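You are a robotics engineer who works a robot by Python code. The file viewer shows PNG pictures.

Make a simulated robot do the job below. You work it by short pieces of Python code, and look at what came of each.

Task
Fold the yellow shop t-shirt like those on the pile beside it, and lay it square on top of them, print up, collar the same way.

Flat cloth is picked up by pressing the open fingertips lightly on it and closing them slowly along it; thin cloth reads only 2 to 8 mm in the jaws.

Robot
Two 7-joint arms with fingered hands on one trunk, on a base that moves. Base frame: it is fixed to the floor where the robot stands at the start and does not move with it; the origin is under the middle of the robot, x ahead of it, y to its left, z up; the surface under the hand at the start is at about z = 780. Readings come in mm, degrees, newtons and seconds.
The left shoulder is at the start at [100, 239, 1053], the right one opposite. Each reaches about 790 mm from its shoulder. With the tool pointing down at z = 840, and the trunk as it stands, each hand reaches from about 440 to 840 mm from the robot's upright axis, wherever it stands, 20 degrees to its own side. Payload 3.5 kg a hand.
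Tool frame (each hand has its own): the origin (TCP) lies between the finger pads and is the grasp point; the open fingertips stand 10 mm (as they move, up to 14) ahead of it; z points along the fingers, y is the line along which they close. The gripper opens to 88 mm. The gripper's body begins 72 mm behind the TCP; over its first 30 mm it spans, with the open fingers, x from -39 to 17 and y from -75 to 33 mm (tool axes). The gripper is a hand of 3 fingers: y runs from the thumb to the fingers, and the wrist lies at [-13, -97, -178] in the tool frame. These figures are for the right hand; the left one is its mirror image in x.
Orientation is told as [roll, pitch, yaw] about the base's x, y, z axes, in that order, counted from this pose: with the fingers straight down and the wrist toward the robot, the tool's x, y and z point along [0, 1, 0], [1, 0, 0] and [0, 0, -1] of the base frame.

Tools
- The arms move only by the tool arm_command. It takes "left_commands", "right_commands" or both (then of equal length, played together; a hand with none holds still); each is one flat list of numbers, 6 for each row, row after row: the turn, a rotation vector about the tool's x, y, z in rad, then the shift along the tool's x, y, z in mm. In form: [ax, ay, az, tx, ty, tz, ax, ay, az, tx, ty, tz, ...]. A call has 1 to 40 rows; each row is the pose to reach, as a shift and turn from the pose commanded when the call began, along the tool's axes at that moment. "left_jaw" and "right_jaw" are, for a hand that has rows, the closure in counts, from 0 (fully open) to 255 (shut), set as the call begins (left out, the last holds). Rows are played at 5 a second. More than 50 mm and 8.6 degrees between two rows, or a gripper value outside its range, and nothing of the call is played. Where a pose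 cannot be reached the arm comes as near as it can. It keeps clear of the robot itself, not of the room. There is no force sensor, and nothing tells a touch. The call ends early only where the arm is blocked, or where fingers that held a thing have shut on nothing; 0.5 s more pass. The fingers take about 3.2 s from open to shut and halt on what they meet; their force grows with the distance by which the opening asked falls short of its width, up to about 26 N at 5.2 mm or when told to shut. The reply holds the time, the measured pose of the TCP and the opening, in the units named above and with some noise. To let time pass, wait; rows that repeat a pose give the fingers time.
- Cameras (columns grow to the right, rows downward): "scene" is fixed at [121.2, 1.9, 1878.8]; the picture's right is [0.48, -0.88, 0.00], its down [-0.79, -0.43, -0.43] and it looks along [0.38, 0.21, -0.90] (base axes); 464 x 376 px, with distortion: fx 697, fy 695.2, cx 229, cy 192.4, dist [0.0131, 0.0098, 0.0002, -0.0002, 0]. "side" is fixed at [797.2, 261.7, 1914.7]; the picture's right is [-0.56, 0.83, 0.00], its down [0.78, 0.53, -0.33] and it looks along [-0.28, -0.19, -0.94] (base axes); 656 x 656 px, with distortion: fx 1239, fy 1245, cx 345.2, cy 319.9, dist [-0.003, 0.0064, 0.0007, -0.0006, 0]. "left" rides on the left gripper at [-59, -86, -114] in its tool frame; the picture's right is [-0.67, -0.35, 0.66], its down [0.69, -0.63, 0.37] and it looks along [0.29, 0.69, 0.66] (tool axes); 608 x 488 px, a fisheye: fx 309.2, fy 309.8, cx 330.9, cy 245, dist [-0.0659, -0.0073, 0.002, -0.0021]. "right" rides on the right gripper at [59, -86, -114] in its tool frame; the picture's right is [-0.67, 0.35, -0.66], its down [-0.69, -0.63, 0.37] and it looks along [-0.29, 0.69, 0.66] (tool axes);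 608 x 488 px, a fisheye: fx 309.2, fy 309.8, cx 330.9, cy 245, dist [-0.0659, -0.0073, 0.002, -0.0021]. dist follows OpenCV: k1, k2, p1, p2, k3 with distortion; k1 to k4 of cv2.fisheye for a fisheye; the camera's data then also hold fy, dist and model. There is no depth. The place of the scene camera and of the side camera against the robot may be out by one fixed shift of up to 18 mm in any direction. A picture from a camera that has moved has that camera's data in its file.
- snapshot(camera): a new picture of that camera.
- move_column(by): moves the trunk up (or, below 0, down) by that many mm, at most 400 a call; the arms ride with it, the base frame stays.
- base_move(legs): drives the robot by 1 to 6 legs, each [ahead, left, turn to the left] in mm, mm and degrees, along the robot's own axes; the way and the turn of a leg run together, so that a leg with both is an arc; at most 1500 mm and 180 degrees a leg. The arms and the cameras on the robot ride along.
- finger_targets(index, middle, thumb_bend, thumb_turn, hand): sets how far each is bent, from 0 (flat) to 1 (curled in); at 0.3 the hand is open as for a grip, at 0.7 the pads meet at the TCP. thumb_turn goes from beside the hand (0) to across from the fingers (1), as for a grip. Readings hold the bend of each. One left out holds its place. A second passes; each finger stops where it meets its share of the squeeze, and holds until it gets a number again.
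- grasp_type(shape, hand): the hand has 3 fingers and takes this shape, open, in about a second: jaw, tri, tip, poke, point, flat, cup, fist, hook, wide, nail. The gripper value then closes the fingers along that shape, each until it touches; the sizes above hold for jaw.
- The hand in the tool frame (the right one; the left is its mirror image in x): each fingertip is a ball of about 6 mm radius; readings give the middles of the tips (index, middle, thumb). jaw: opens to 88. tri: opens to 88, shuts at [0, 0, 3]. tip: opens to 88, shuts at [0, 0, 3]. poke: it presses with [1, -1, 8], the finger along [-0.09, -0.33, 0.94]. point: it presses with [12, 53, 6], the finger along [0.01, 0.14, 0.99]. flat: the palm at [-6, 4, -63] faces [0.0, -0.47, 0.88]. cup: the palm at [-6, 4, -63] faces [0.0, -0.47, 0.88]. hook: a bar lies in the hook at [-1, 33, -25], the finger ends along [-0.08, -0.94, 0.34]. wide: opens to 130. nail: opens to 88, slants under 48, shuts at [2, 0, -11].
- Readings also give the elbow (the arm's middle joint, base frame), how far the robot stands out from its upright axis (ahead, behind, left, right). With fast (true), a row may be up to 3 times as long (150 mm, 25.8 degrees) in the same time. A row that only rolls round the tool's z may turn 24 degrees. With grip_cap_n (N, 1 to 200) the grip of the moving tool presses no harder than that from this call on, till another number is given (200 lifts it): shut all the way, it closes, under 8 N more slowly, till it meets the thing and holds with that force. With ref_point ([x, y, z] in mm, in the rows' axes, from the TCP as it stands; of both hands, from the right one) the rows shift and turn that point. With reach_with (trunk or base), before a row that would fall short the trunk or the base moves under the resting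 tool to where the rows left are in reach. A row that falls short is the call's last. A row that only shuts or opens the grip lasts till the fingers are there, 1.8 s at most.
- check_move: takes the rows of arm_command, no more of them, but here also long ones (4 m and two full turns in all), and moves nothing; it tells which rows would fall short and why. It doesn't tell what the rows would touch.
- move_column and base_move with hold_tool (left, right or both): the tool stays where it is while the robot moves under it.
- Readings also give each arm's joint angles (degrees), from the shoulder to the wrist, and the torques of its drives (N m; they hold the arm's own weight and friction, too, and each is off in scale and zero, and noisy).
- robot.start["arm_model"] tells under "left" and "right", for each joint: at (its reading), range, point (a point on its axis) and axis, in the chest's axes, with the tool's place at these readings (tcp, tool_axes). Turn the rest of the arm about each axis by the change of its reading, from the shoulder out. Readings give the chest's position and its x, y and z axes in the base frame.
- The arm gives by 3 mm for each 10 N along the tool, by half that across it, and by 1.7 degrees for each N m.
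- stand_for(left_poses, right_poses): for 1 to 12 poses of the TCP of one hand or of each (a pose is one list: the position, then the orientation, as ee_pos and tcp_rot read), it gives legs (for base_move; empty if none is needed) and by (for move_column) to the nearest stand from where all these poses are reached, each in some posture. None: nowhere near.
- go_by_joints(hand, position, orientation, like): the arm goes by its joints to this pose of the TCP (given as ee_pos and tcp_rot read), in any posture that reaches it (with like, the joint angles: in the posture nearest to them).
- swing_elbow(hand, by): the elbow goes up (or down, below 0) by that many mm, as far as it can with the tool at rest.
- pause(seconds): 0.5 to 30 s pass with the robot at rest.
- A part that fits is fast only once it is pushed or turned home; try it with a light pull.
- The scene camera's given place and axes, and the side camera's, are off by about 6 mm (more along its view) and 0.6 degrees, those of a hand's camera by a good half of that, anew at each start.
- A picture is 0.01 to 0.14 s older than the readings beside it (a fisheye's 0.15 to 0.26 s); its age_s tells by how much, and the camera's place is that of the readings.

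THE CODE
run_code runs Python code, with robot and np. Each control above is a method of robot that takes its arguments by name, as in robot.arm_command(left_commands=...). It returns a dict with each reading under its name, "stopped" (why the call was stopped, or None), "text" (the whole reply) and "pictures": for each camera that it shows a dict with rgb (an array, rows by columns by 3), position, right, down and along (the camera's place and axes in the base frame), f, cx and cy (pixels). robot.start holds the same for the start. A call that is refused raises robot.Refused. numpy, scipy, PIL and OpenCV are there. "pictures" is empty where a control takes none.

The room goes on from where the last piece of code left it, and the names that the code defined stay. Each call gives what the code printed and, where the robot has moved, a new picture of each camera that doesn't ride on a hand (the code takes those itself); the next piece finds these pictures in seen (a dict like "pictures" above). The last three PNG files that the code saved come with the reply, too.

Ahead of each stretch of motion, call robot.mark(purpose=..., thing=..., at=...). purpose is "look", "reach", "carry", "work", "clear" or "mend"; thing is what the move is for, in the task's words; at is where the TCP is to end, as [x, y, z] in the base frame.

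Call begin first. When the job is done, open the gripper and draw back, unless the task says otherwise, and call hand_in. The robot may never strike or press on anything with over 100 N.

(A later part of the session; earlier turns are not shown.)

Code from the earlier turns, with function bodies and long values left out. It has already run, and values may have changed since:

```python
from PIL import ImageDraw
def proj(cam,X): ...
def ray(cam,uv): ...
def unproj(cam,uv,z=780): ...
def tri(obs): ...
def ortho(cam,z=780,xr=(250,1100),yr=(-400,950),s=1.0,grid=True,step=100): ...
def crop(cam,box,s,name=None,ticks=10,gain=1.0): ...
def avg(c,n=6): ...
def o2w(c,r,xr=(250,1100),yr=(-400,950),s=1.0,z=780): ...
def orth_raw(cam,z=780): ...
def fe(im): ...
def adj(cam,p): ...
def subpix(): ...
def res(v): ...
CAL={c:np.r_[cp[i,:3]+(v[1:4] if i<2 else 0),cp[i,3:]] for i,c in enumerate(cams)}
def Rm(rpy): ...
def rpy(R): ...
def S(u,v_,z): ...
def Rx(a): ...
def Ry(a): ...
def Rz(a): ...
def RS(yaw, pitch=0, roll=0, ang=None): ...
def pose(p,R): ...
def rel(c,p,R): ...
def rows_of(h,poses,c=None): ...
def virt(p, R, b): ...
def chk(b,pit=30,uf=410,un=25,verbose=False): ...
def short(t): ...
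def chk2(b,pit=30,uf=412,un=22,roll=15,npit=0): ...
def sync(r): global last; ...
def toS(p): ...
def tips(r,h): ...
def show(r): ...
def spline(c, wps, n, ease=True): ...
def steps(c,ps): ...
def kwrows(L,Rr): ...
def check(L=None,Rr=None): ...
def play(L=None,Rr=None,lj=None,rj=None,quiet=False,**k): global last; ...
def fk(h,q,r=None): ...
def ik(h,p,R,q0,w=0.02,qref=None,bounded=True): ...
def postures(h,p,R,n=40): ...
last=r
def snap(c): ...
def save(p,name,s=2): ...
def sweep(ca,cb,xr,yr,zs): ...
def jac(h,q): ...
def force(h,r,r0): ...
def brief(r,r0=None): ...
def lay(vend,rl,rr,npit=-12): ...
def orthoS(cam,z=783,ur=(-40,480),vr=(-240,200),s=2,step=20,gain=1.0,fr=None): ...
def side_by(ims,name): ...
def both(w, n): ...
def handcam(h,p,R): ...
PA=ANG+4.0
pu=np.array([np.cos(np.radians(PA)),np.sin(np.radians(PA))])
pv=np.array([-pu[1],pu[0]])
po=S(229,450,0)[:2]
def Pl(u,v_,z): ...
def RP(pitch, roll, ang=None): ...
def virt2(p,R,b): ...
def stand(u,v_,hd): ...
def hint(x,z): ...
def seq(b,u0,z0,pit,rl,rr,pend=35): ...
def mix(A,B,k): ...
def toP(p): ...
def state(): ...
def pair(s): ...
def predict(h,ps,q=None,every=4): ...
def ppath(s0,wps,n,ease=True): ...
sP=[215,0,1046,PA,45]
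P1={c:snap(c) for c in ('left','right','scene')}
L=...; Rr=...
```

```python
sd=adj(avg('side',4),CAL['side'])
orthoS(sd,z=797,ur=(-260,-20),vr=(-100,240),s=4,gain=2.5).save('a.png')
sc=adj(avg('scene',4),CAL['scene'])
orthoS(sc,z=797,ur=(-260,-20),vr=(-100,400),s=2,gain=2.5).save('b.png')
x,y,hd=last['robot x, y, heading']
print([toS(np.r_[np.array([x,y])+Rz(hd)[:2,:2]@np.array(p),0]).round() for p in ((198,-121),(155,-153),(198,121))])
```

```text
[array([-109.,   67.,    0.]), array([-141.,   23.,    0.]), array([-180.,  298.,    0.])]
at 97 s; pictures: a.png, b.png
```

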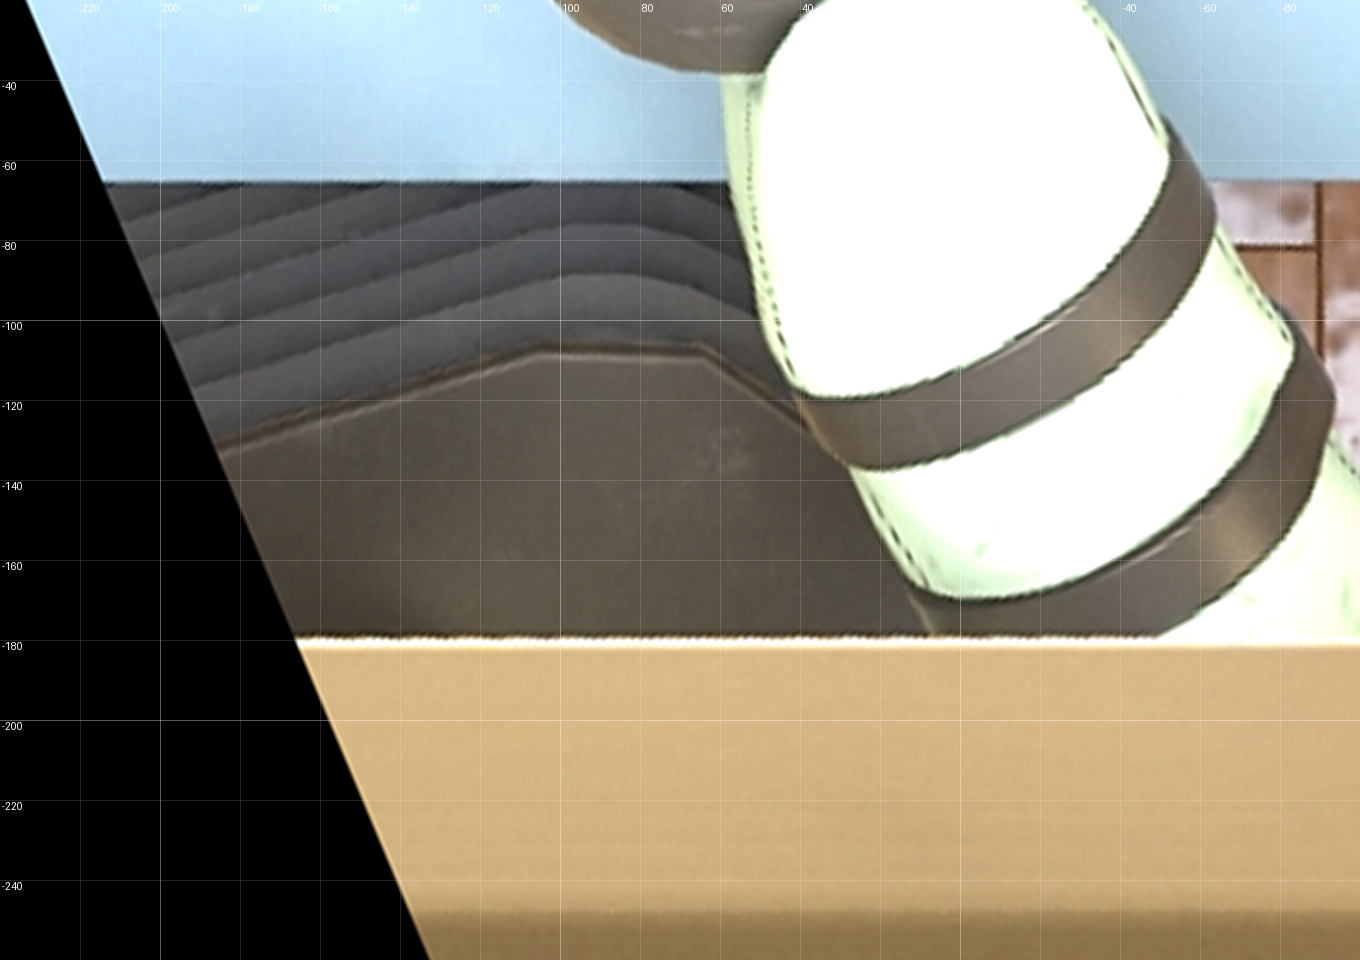

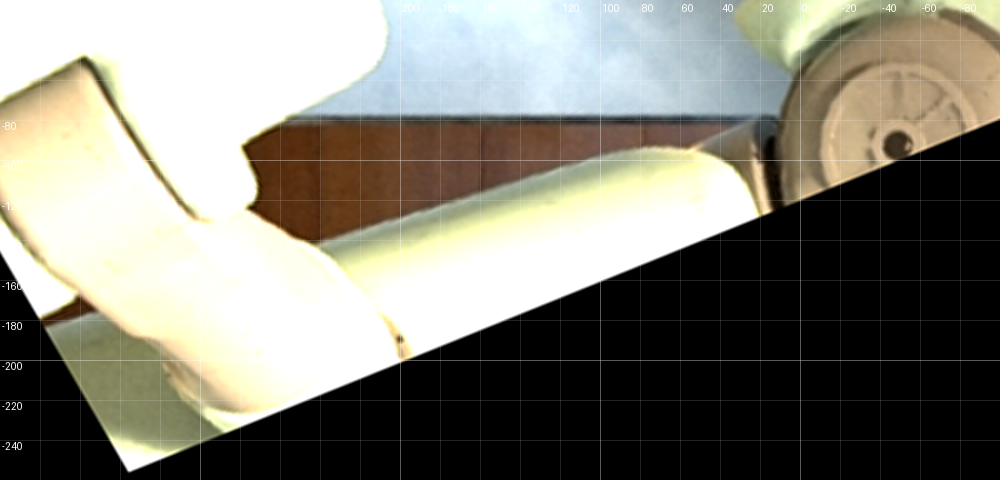

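```python
robot.mark(purpose='carry',thing='yellow t-shirt, hem over the far edge of the pile',at=[float(x) for x in Pl(255,-67,1046)])
r=robot.base_move(legs=[[17,0,0]]); sync(r); print(r['stopped'],toS(np.r_[r['robot x, y, heading'][:2],0]).round(),r['robot x, y, heading'])
s0=np.r_[state(),45]; print(s0.round(1))
best=None
for u_ in (258,255,252,249,246,243):
    L,Rr=ppath(s0,[(u_,1,1046,PA,57,1)],7)
    if 'every row' in robot.check_move(**kwrows(L,Rr))['text']: best=u_; break
print(best)
if best: r=play(L,Rr); sP=[best,1,1046,PA,57]
P1={c:snap(c) for c in ('left','right','scene')}
save(P1['left'],'a.png',1.5); save(P1['right'],'b.png',1.5); crop(P1['scene'],(0,0,240,180),5,'c.png',gain=1.4)
```

```text
None [-313.  125.    0.] [83.2, 187.4, 23.7]
[ 233.6    5.  1045.5    9.5   45. ]
258
t 101.2 stopped None base [83.2, 187.4, 23.7] chest [129.3, 207.7, 1060.7]
left pos [826.4, 687.0, 1046.3] S [ 482.7  535.3 1046.3] err [ 1.1 -0.4  0.3] rot [-9.7, -57.1, 10.4] w 0.0 elbow [352.0, 587.0, 1036.0]
   q [91.7, 25.4, -14.4, 24.7, 108.1, -18.7, -58.4] tau [16.83, 6.15, 2.09, 4.46, 0.25, 0.26, 0.12]
   tips [[-4.4, 0.4, 3.0], [9.1, 1.8, 5.0], [0.0, -11.6, 3.2]] z [1045.4 1044.3 1034.8] bend [0.71, 0.71, 0.66, 1.0]
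right pos [849.2, 555.4, 1047.2] S [ 490.1  402.  1047.2] err [-0.9 -0.3  1.2] rot [19.8, -57.1, 10.8] w 0.0 elbow [511.0, 207.1, 1064.0]
   q [105.3, 11.7, -72.3, 28.4, -2.0, -41.7, 121.0] tau [17.68, 5.23, 2.17, 0.4, -0.3, -0.28, -0.02]
   tips [[5.0, 2.9, 3.7], [-5.5, 5.3, 4.1], [0.4, -10.6, 2.7]] z [1048.7 1048.5 1037. ] bend [0.69, 0.69, 0.67, 1.0]
at 102 s; pictures: scene, side, a.png, b.png, c.png
```

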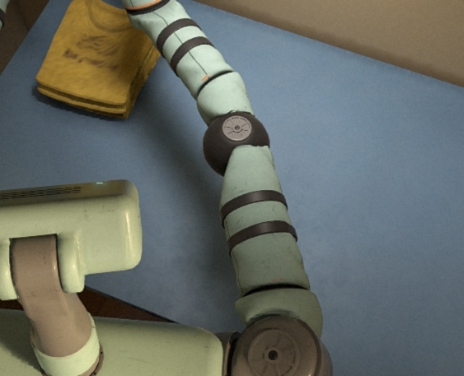

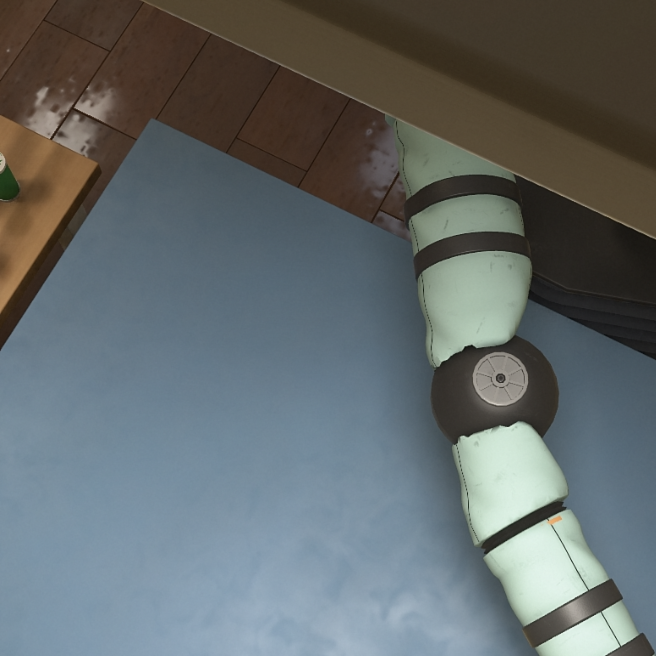

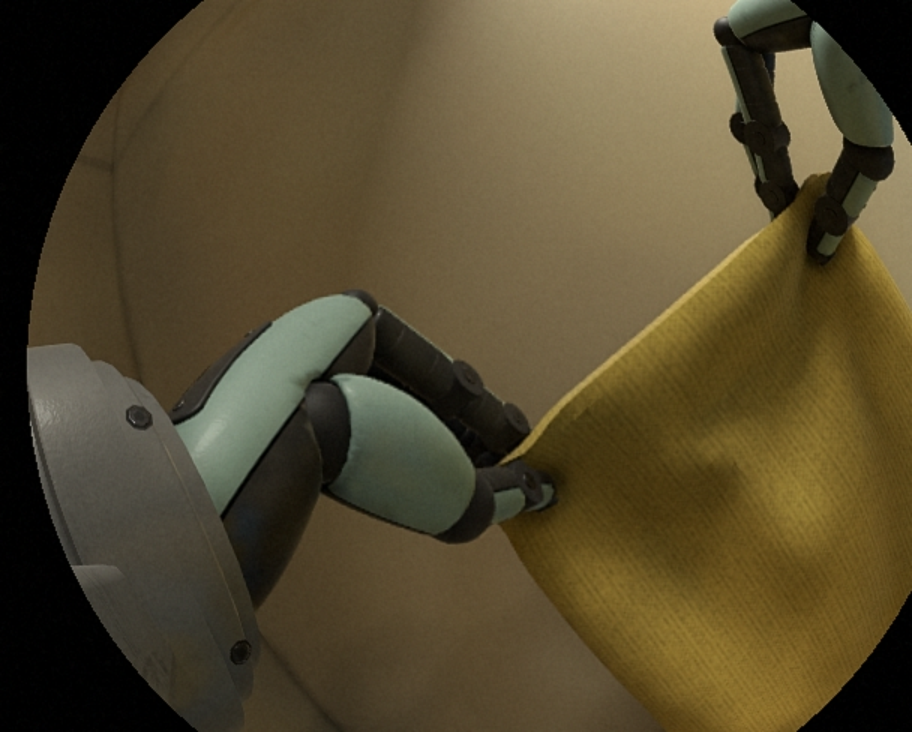

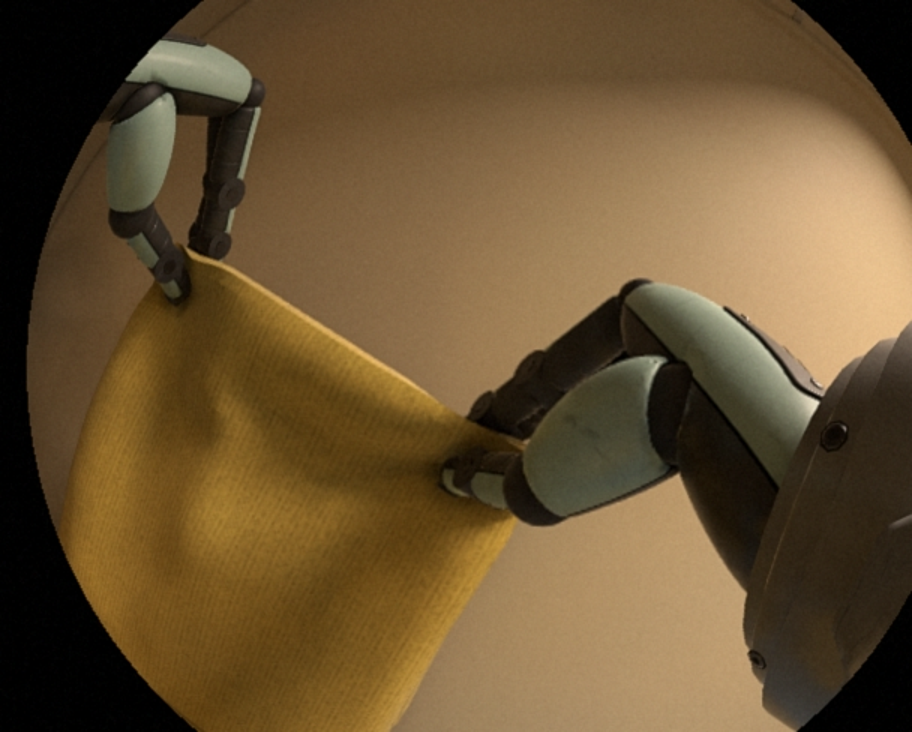

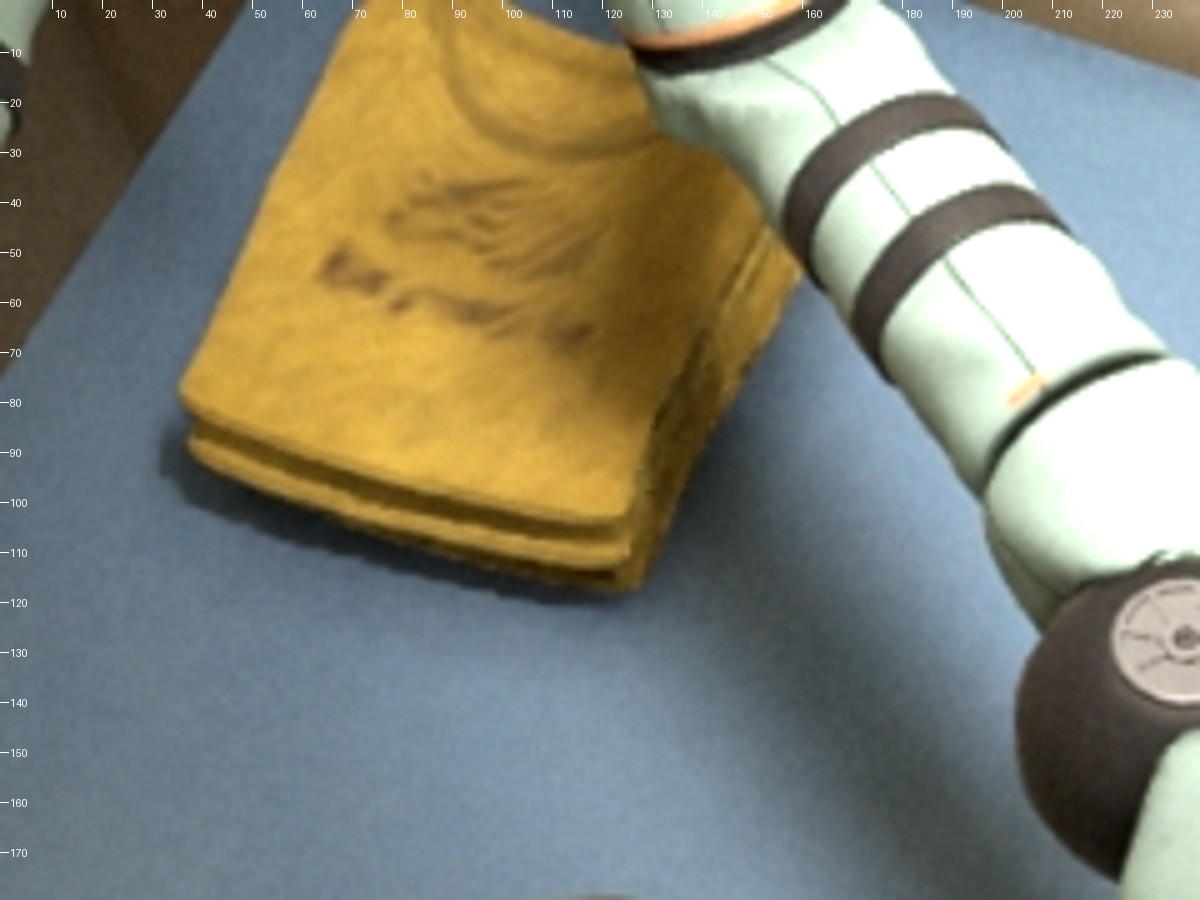

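```python
W1=[(250,2,1024,PA,55,0.8),(205,2,1012,PA,50,1.2),(150,2,985,PA,46,1.4),(105,2,943,PA,43,1.4)]
L,Rr=ppath(sP,W1,26)
L2,R2=ppath(W1[-1][:5],[(58,2,897,PA,42,1),(24,2,866,PA,42,1)],12)
check(L+L2,Rr+R2); predict('left',L+L2); predict('right',Rr+R2)
```

```text
steps (np.float64(12.6), np.float64(1.0)) (np.float64(12.6), np.float64(1.0))
every row is in reach
left [((-225, 59, 1027), 1047, 0), ((-244, 98, 1008), 1044, 0), ((-272, 126, 969), 1048, 0), ((-299, 144, 940), 1039, 0), ((-322, 155, 918), 1025, 0), ((-341, 161, 903), 1009, 0), ((-358, 164, 889), 992, 0), ((-395, 168, 865), 960, 0), ((-425, 168, 848), 935, 0), ((-432, 168, 844), 929, 0)] [ 35.  41. -11. 104.  42. -38.  31.]
right [((-143, -336, 1055), 1041, 0), ((-128, -364, 1048), 1038, 0), ((-118, -394, 1038), 1041, 0), ((-115, -410, 1020), 1032, 0), ((-117, -417, 1002), 1018, 0), ((-120, -420, 986), 1001, 0), ((-124, -422, 971), 984, 0), ((-135, -425, 942), 953, 0), ((-145, -425, 921), 927, 0), ((-148, -425, 916), 922, 0)] [ 75.  17. -67.  91.  10. -98. 129.]
at 103 s; pictures: scene, side
```

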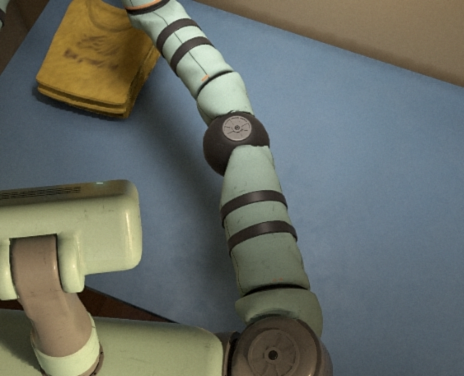

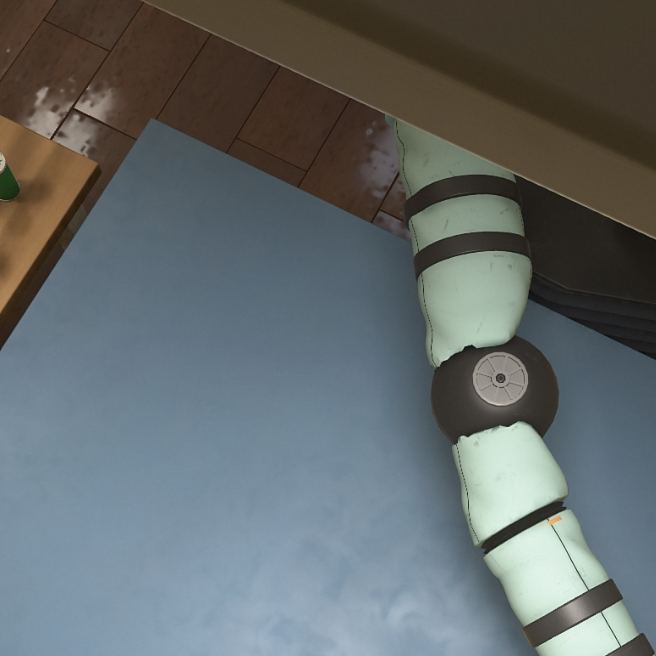

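```python
robot.mark(purpose='carry',thing='yellow t-shirt, lay it on the pile',at=[float(x) for x in Pl(24,-65,866)])
L,Rr=ppath(sP,W1[:3],20)
r=play(L,Rr,quiet=True); sP=list(W1[2][:5]); print(r['left_elbow'],r['right_elbow'],r['left_grip_width'],r['right_grip_width'])
P1={c:snap(c) for c in ('left','right','scene')}
save(P1['left'],'a.png',1.5); save(P1['right'],'b.png',1.5); crop(P1['scene'],(0,0,240,180),5,'c.png',gain=1.4)
```

```text
[244.0, 675.0, 946.0] [547.0, 143.0, 1018.0] 0.0 0.0
at 109 s; pictures: scene, side, a.png, b.png, c.png
```

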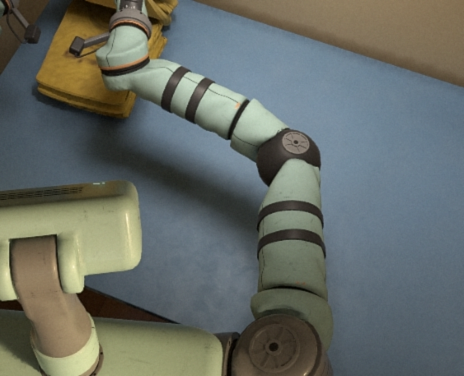

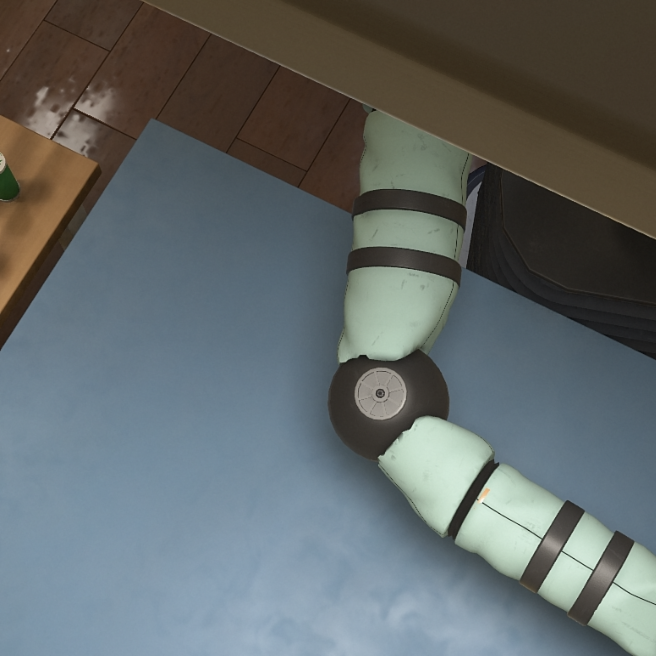

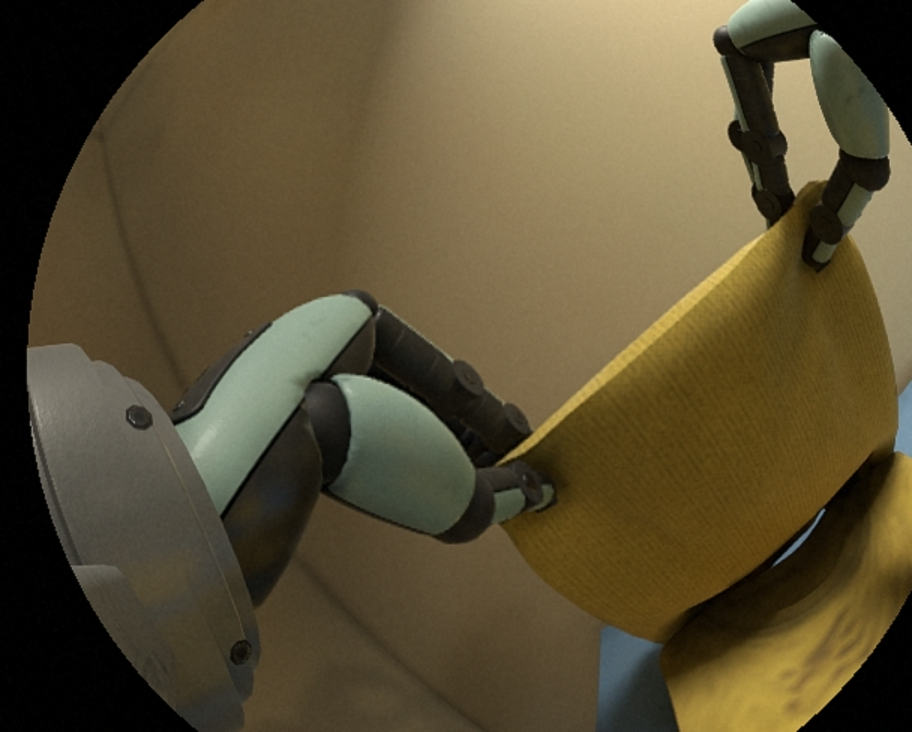

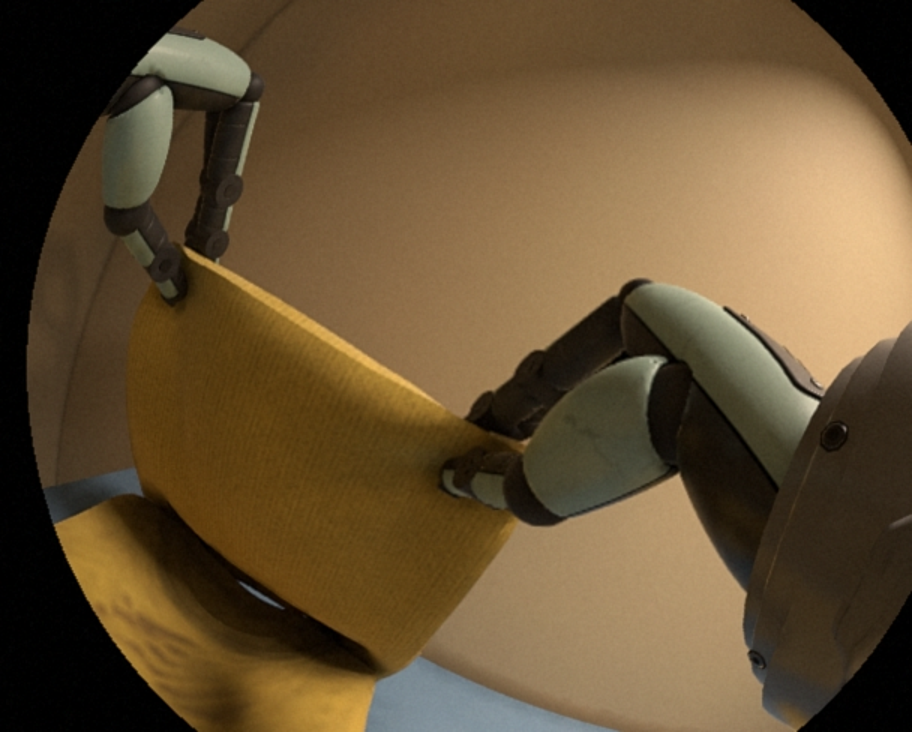

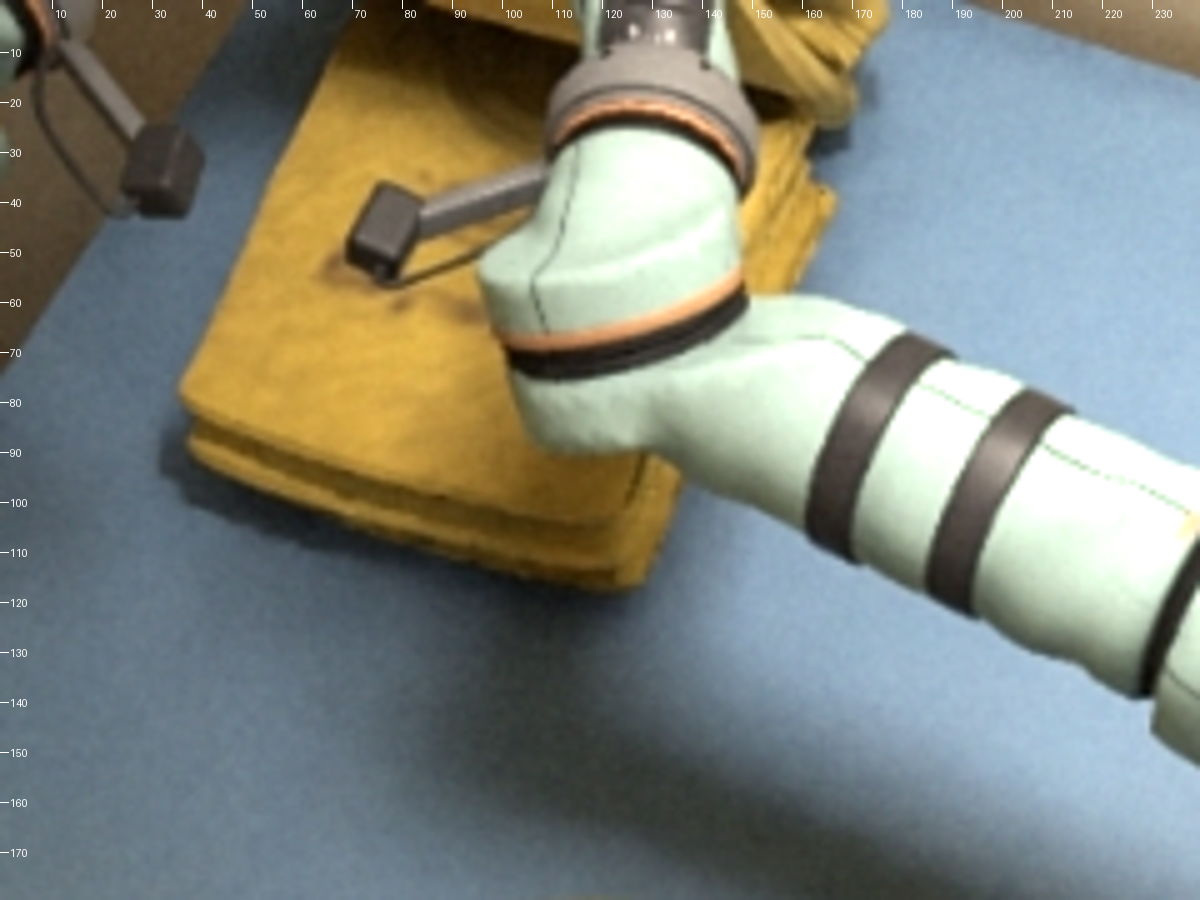

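```python
W2=[(105,2,945,PA,44,1),(60,1.5,900,PA,43,1),(36,1.5,872,PA,42,0.7)]
L,Rr=ppath(sP,W2,20)
if check(L,Rr):
    predict('left',L); predict('right',Rr)
    r=play(L,Rr,quiet=True); sP=list(W2[-1][:5]); print(r['left_elbow'],r['right_elbow'],r['left_grip_width'],r['right_grip_width'])
P1={c:snap(c) for c in ('left','right','scene')}
save(P1['left'],'a.png',1.5); save(P1['right'],'b.png',1.5); crop(P1['scene'],(0,0,240,180),5,'c.png',gain=1.4)
```

```text
steps (np.float64(11.3), np.float64(0.3)) (np.float64(11.3), np.float64(0.3))
every row is in reach
left [((-326, 170, 934), 1023, 0), ((-351, 178, 914), 1001, 0), ((-382, 183, 890), 973, 0), ((-407, 184, 874), 949, 0), ((-421, 184, 866), 935, 0)] [ 39.  46. -17. 102.  38. -35.  39.]
right [((-116, -417, 1004), 1016, 0), ((-121, -422, 984), 994, 0), ((-129, -425, 958), 965, 0), ((-137, -425, 937), 941, 0), ((-142, -426, 926), 928, 0)] [ 77.  18. -67.  89.  12. -96. 129.]
[131.0, 674.0, 866.0] [520.0, 125.0, 925.0] 0.0 0.0
at 114 s; pictures: scene, side, a.png, b.png, c.png
```

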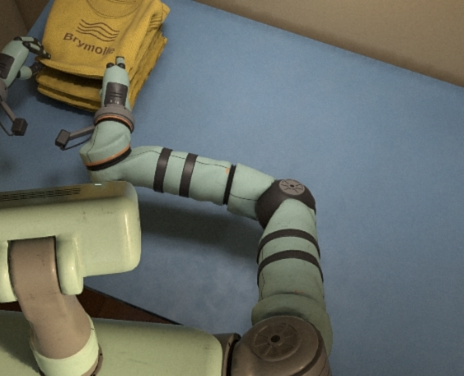

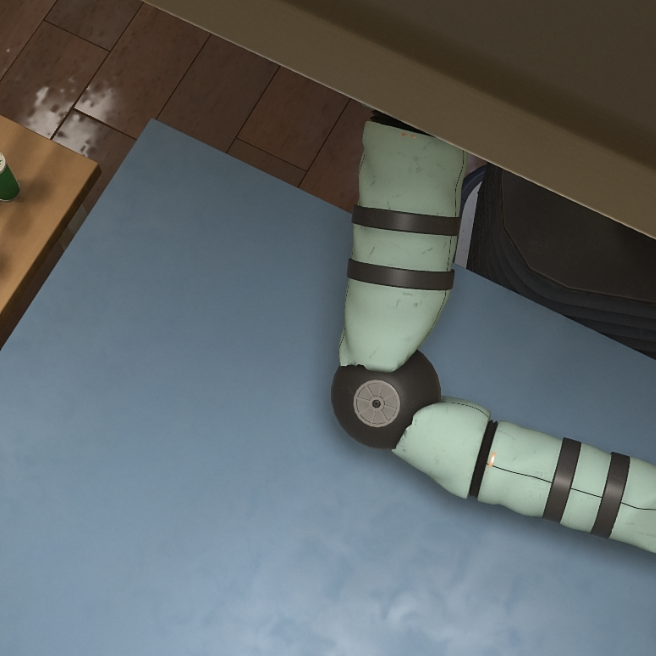

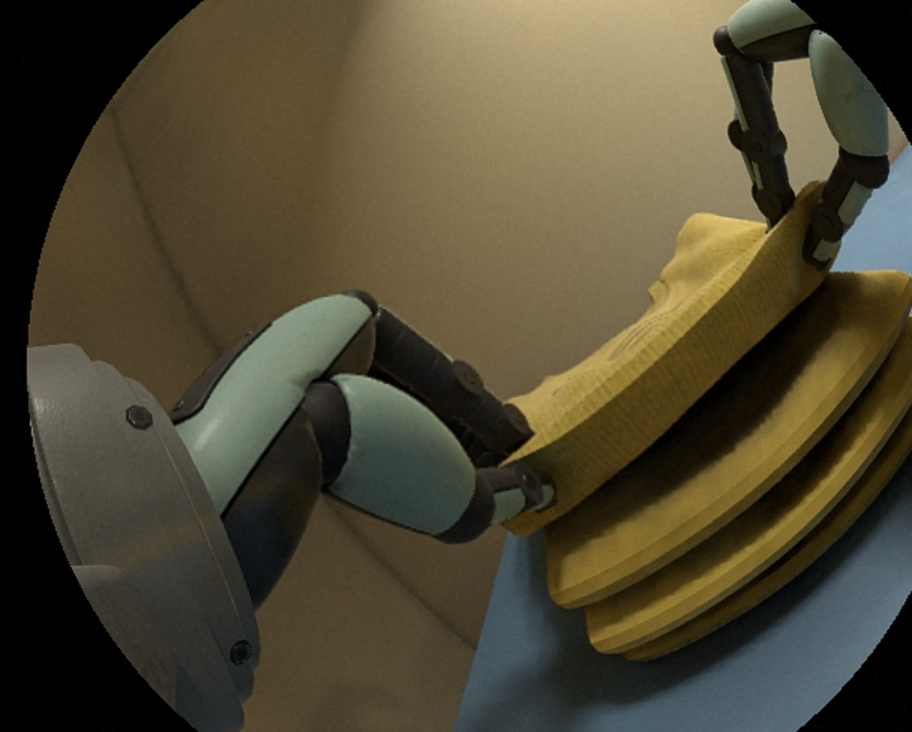

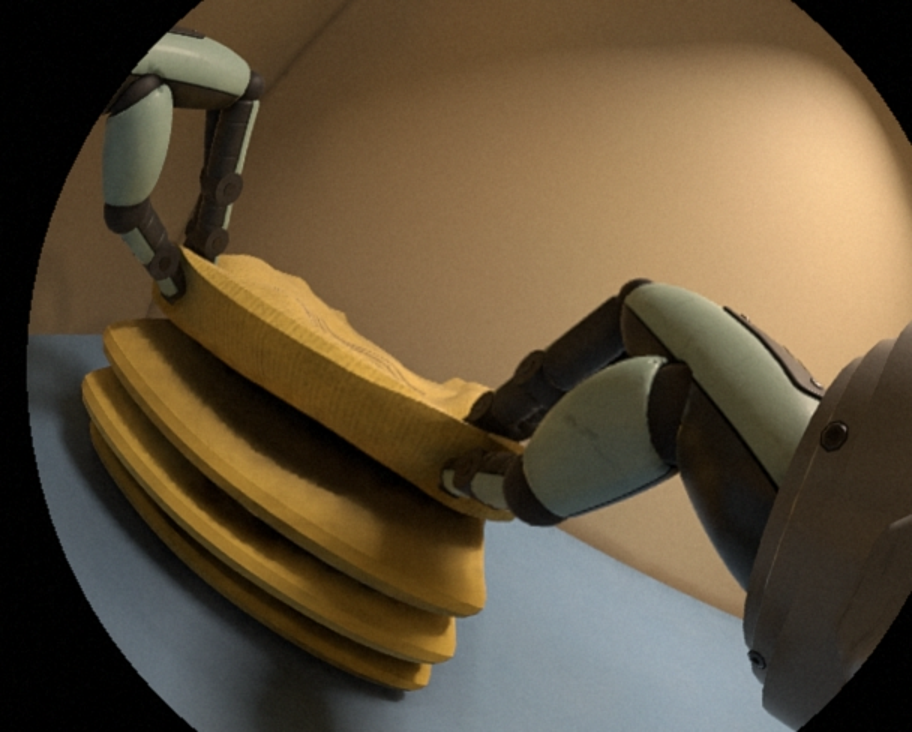

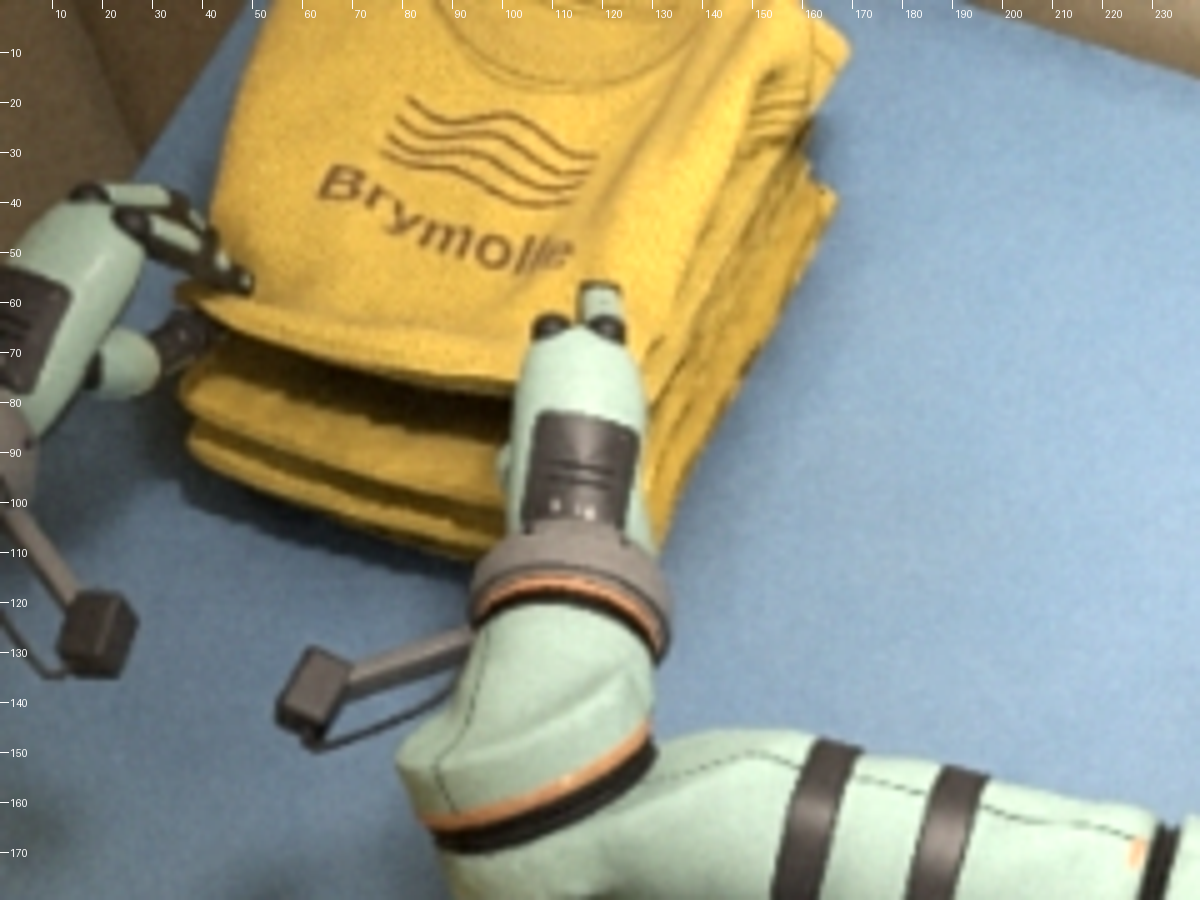

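```python
FR=(po,pu,pv)
sc=adj(avg('scene',6),CAL['scene'])
def outl(im,ur,vr,s):
    d=ImageDraw.Draw(im); Pp=[(9,85),(100,93),(188,95),(215,49),(205,1),(217,-49),(195,-92),(100,-86),(8,-89),(-3,0),(9,85)]
    d.line([((vr[1]-v_)*s,(ur[1]-u_)*s) for u_,v_ in Pp],fill=(255,0,0),width=1); return im
ur,vr=(-40,270),(-140,140)
side_by([outl(orthoS(sc,z=z,ur=ur,vr=vr,s=3,fr=FR,gain=1.2),ur,vr,3) for z in (838,852)],'a.png')
crop(sc,(100,0,190,110),10,'b.png',gain=1.3)
```

```text
at 114 s; pictures: a.png, b.png
```

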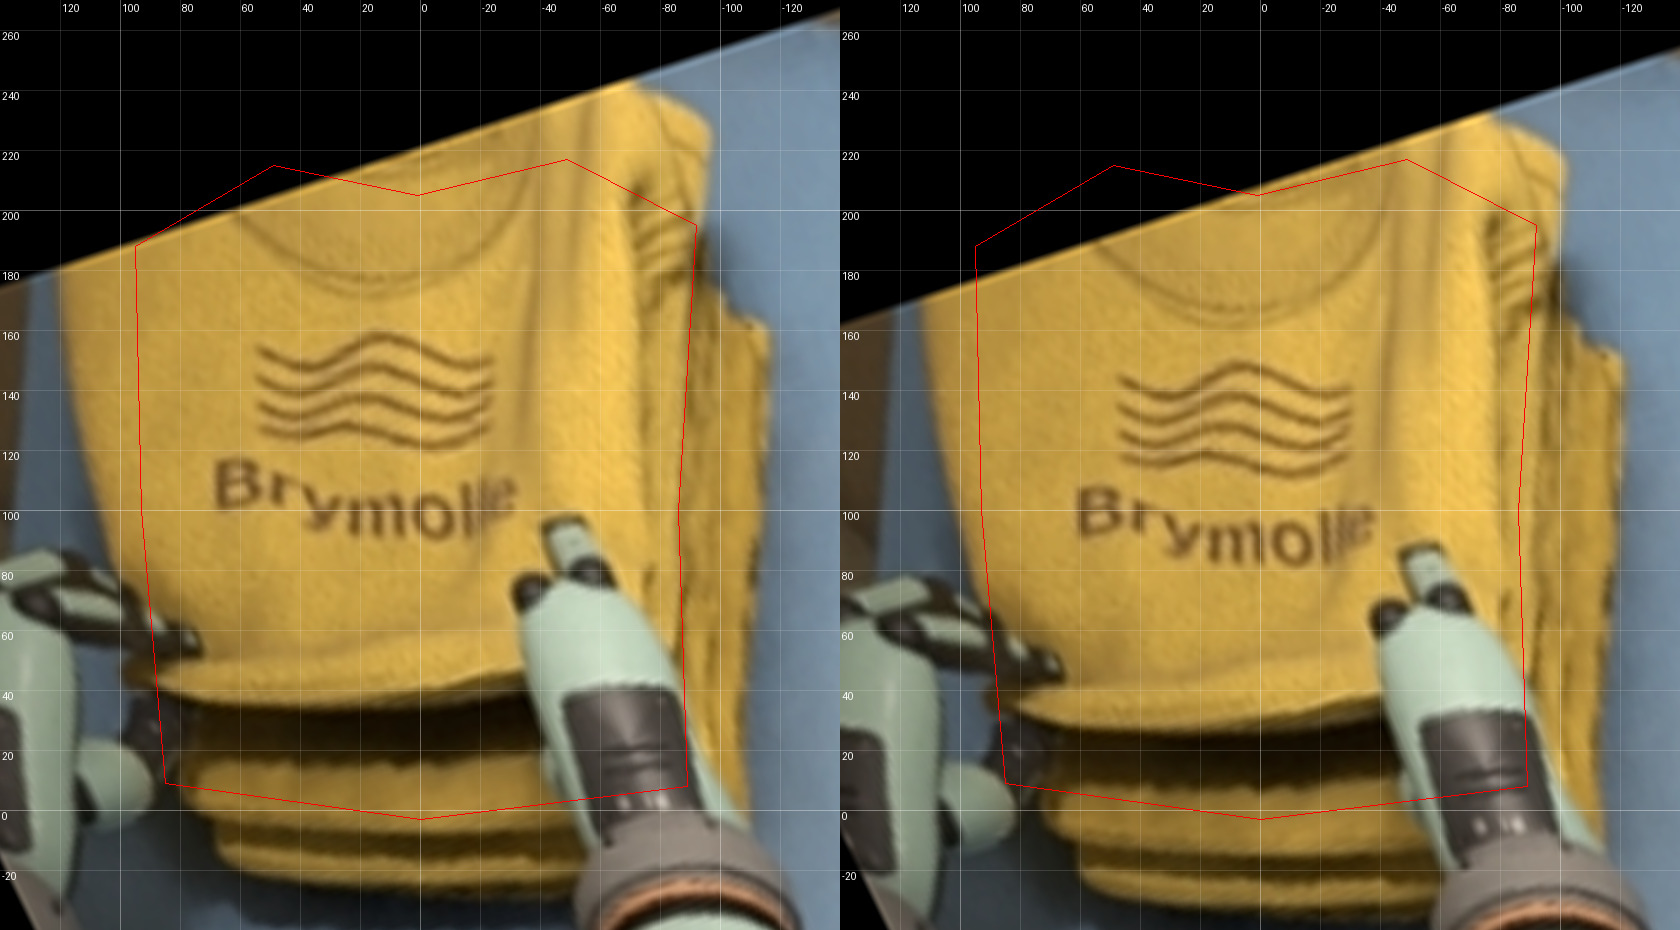

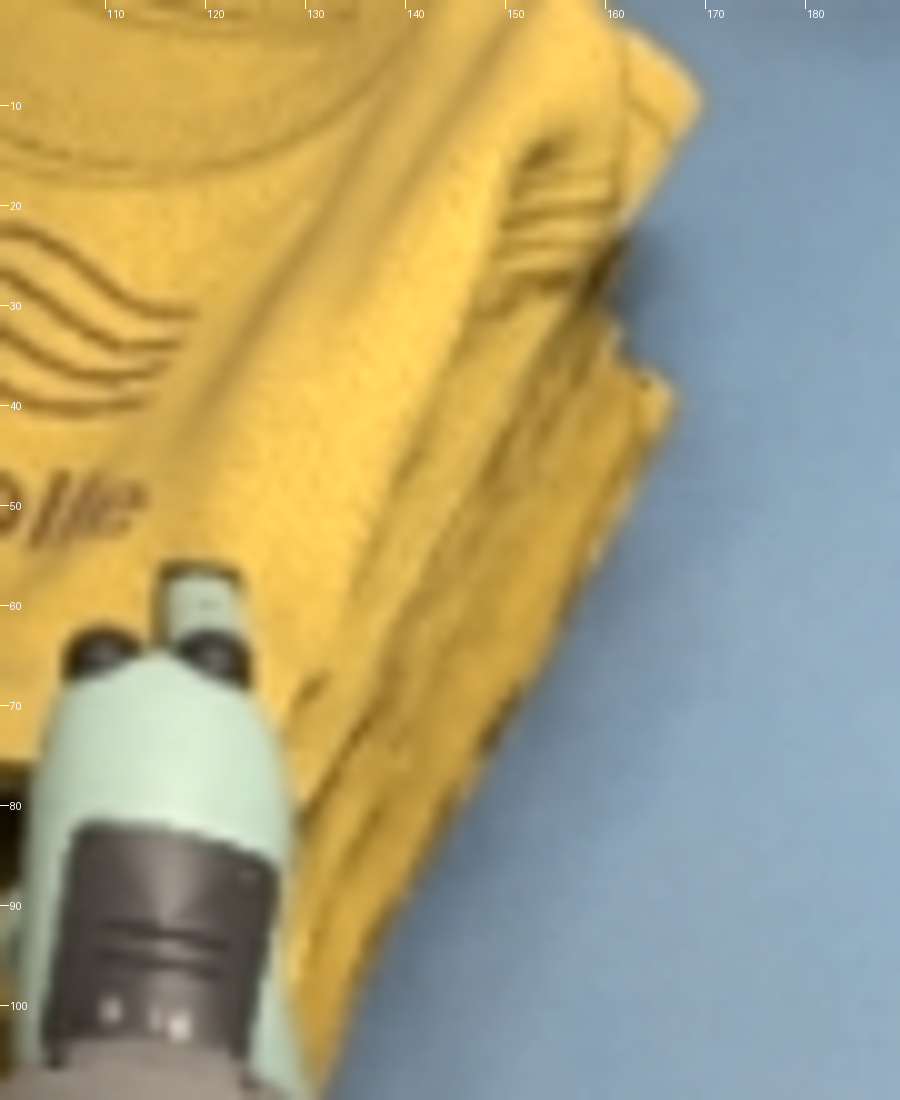

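```python
robot.mark(purpose='carry',thing='yellow t-shirt, fold onto the near edge of the pile',at=[float(x) for x in Pl(19,-66,859)])
L,Rr=ppath(sP,[(19,0.5,859,PA,33,1)],7)
if check(L,Rr): r=play(L,Rr,quiet=True); sP=[19,0.5,859,PA,33]; brief(r); print(r['left_elbow'],r['right_elbow'])
P1={c:snap(c) for c in ('left','right')}; sc=adj(avg('scene',4),CAL['scene'])
side_by([outl(orthoS(sc,z=z,ur=ur,vr=vr,s=3,fr=FR,gain=1.2),ur,vr,3) for z in (838,855)],'c.png')
save(P1['left'],'a.png',1.5); save(P1['right'],'b.png',1.5)
```

```text
steps (np.float64(3.9), np.float64(1.6)) (np.float64(3.9), np.float64(1.6))
every row is in reach
left S [239.9 515.9 861.1] err [-3.  -3.2  2.1] low [853.4 850.6 846.1] w 0.0 tips [[-5.3, 0.1, 3.1], [9.1, 1.8, 5.0], [0.0, -11.6, 3.2]] F 
right S [251.6 384.  861.9] err [-0.9 -1.1  2.9] low [856.  854.8 847.5] w 0.0 tips [[5.0, 2.9, 3.7], [-6.4, 7.4, 4.2], [1.1, -11.9, 2.8]] F 
[129.0, 688.0, 882.0] [517.0, 125.0, 917.0]
at 115 s; pictures: scene, side, c.png, a.png, b.png
```

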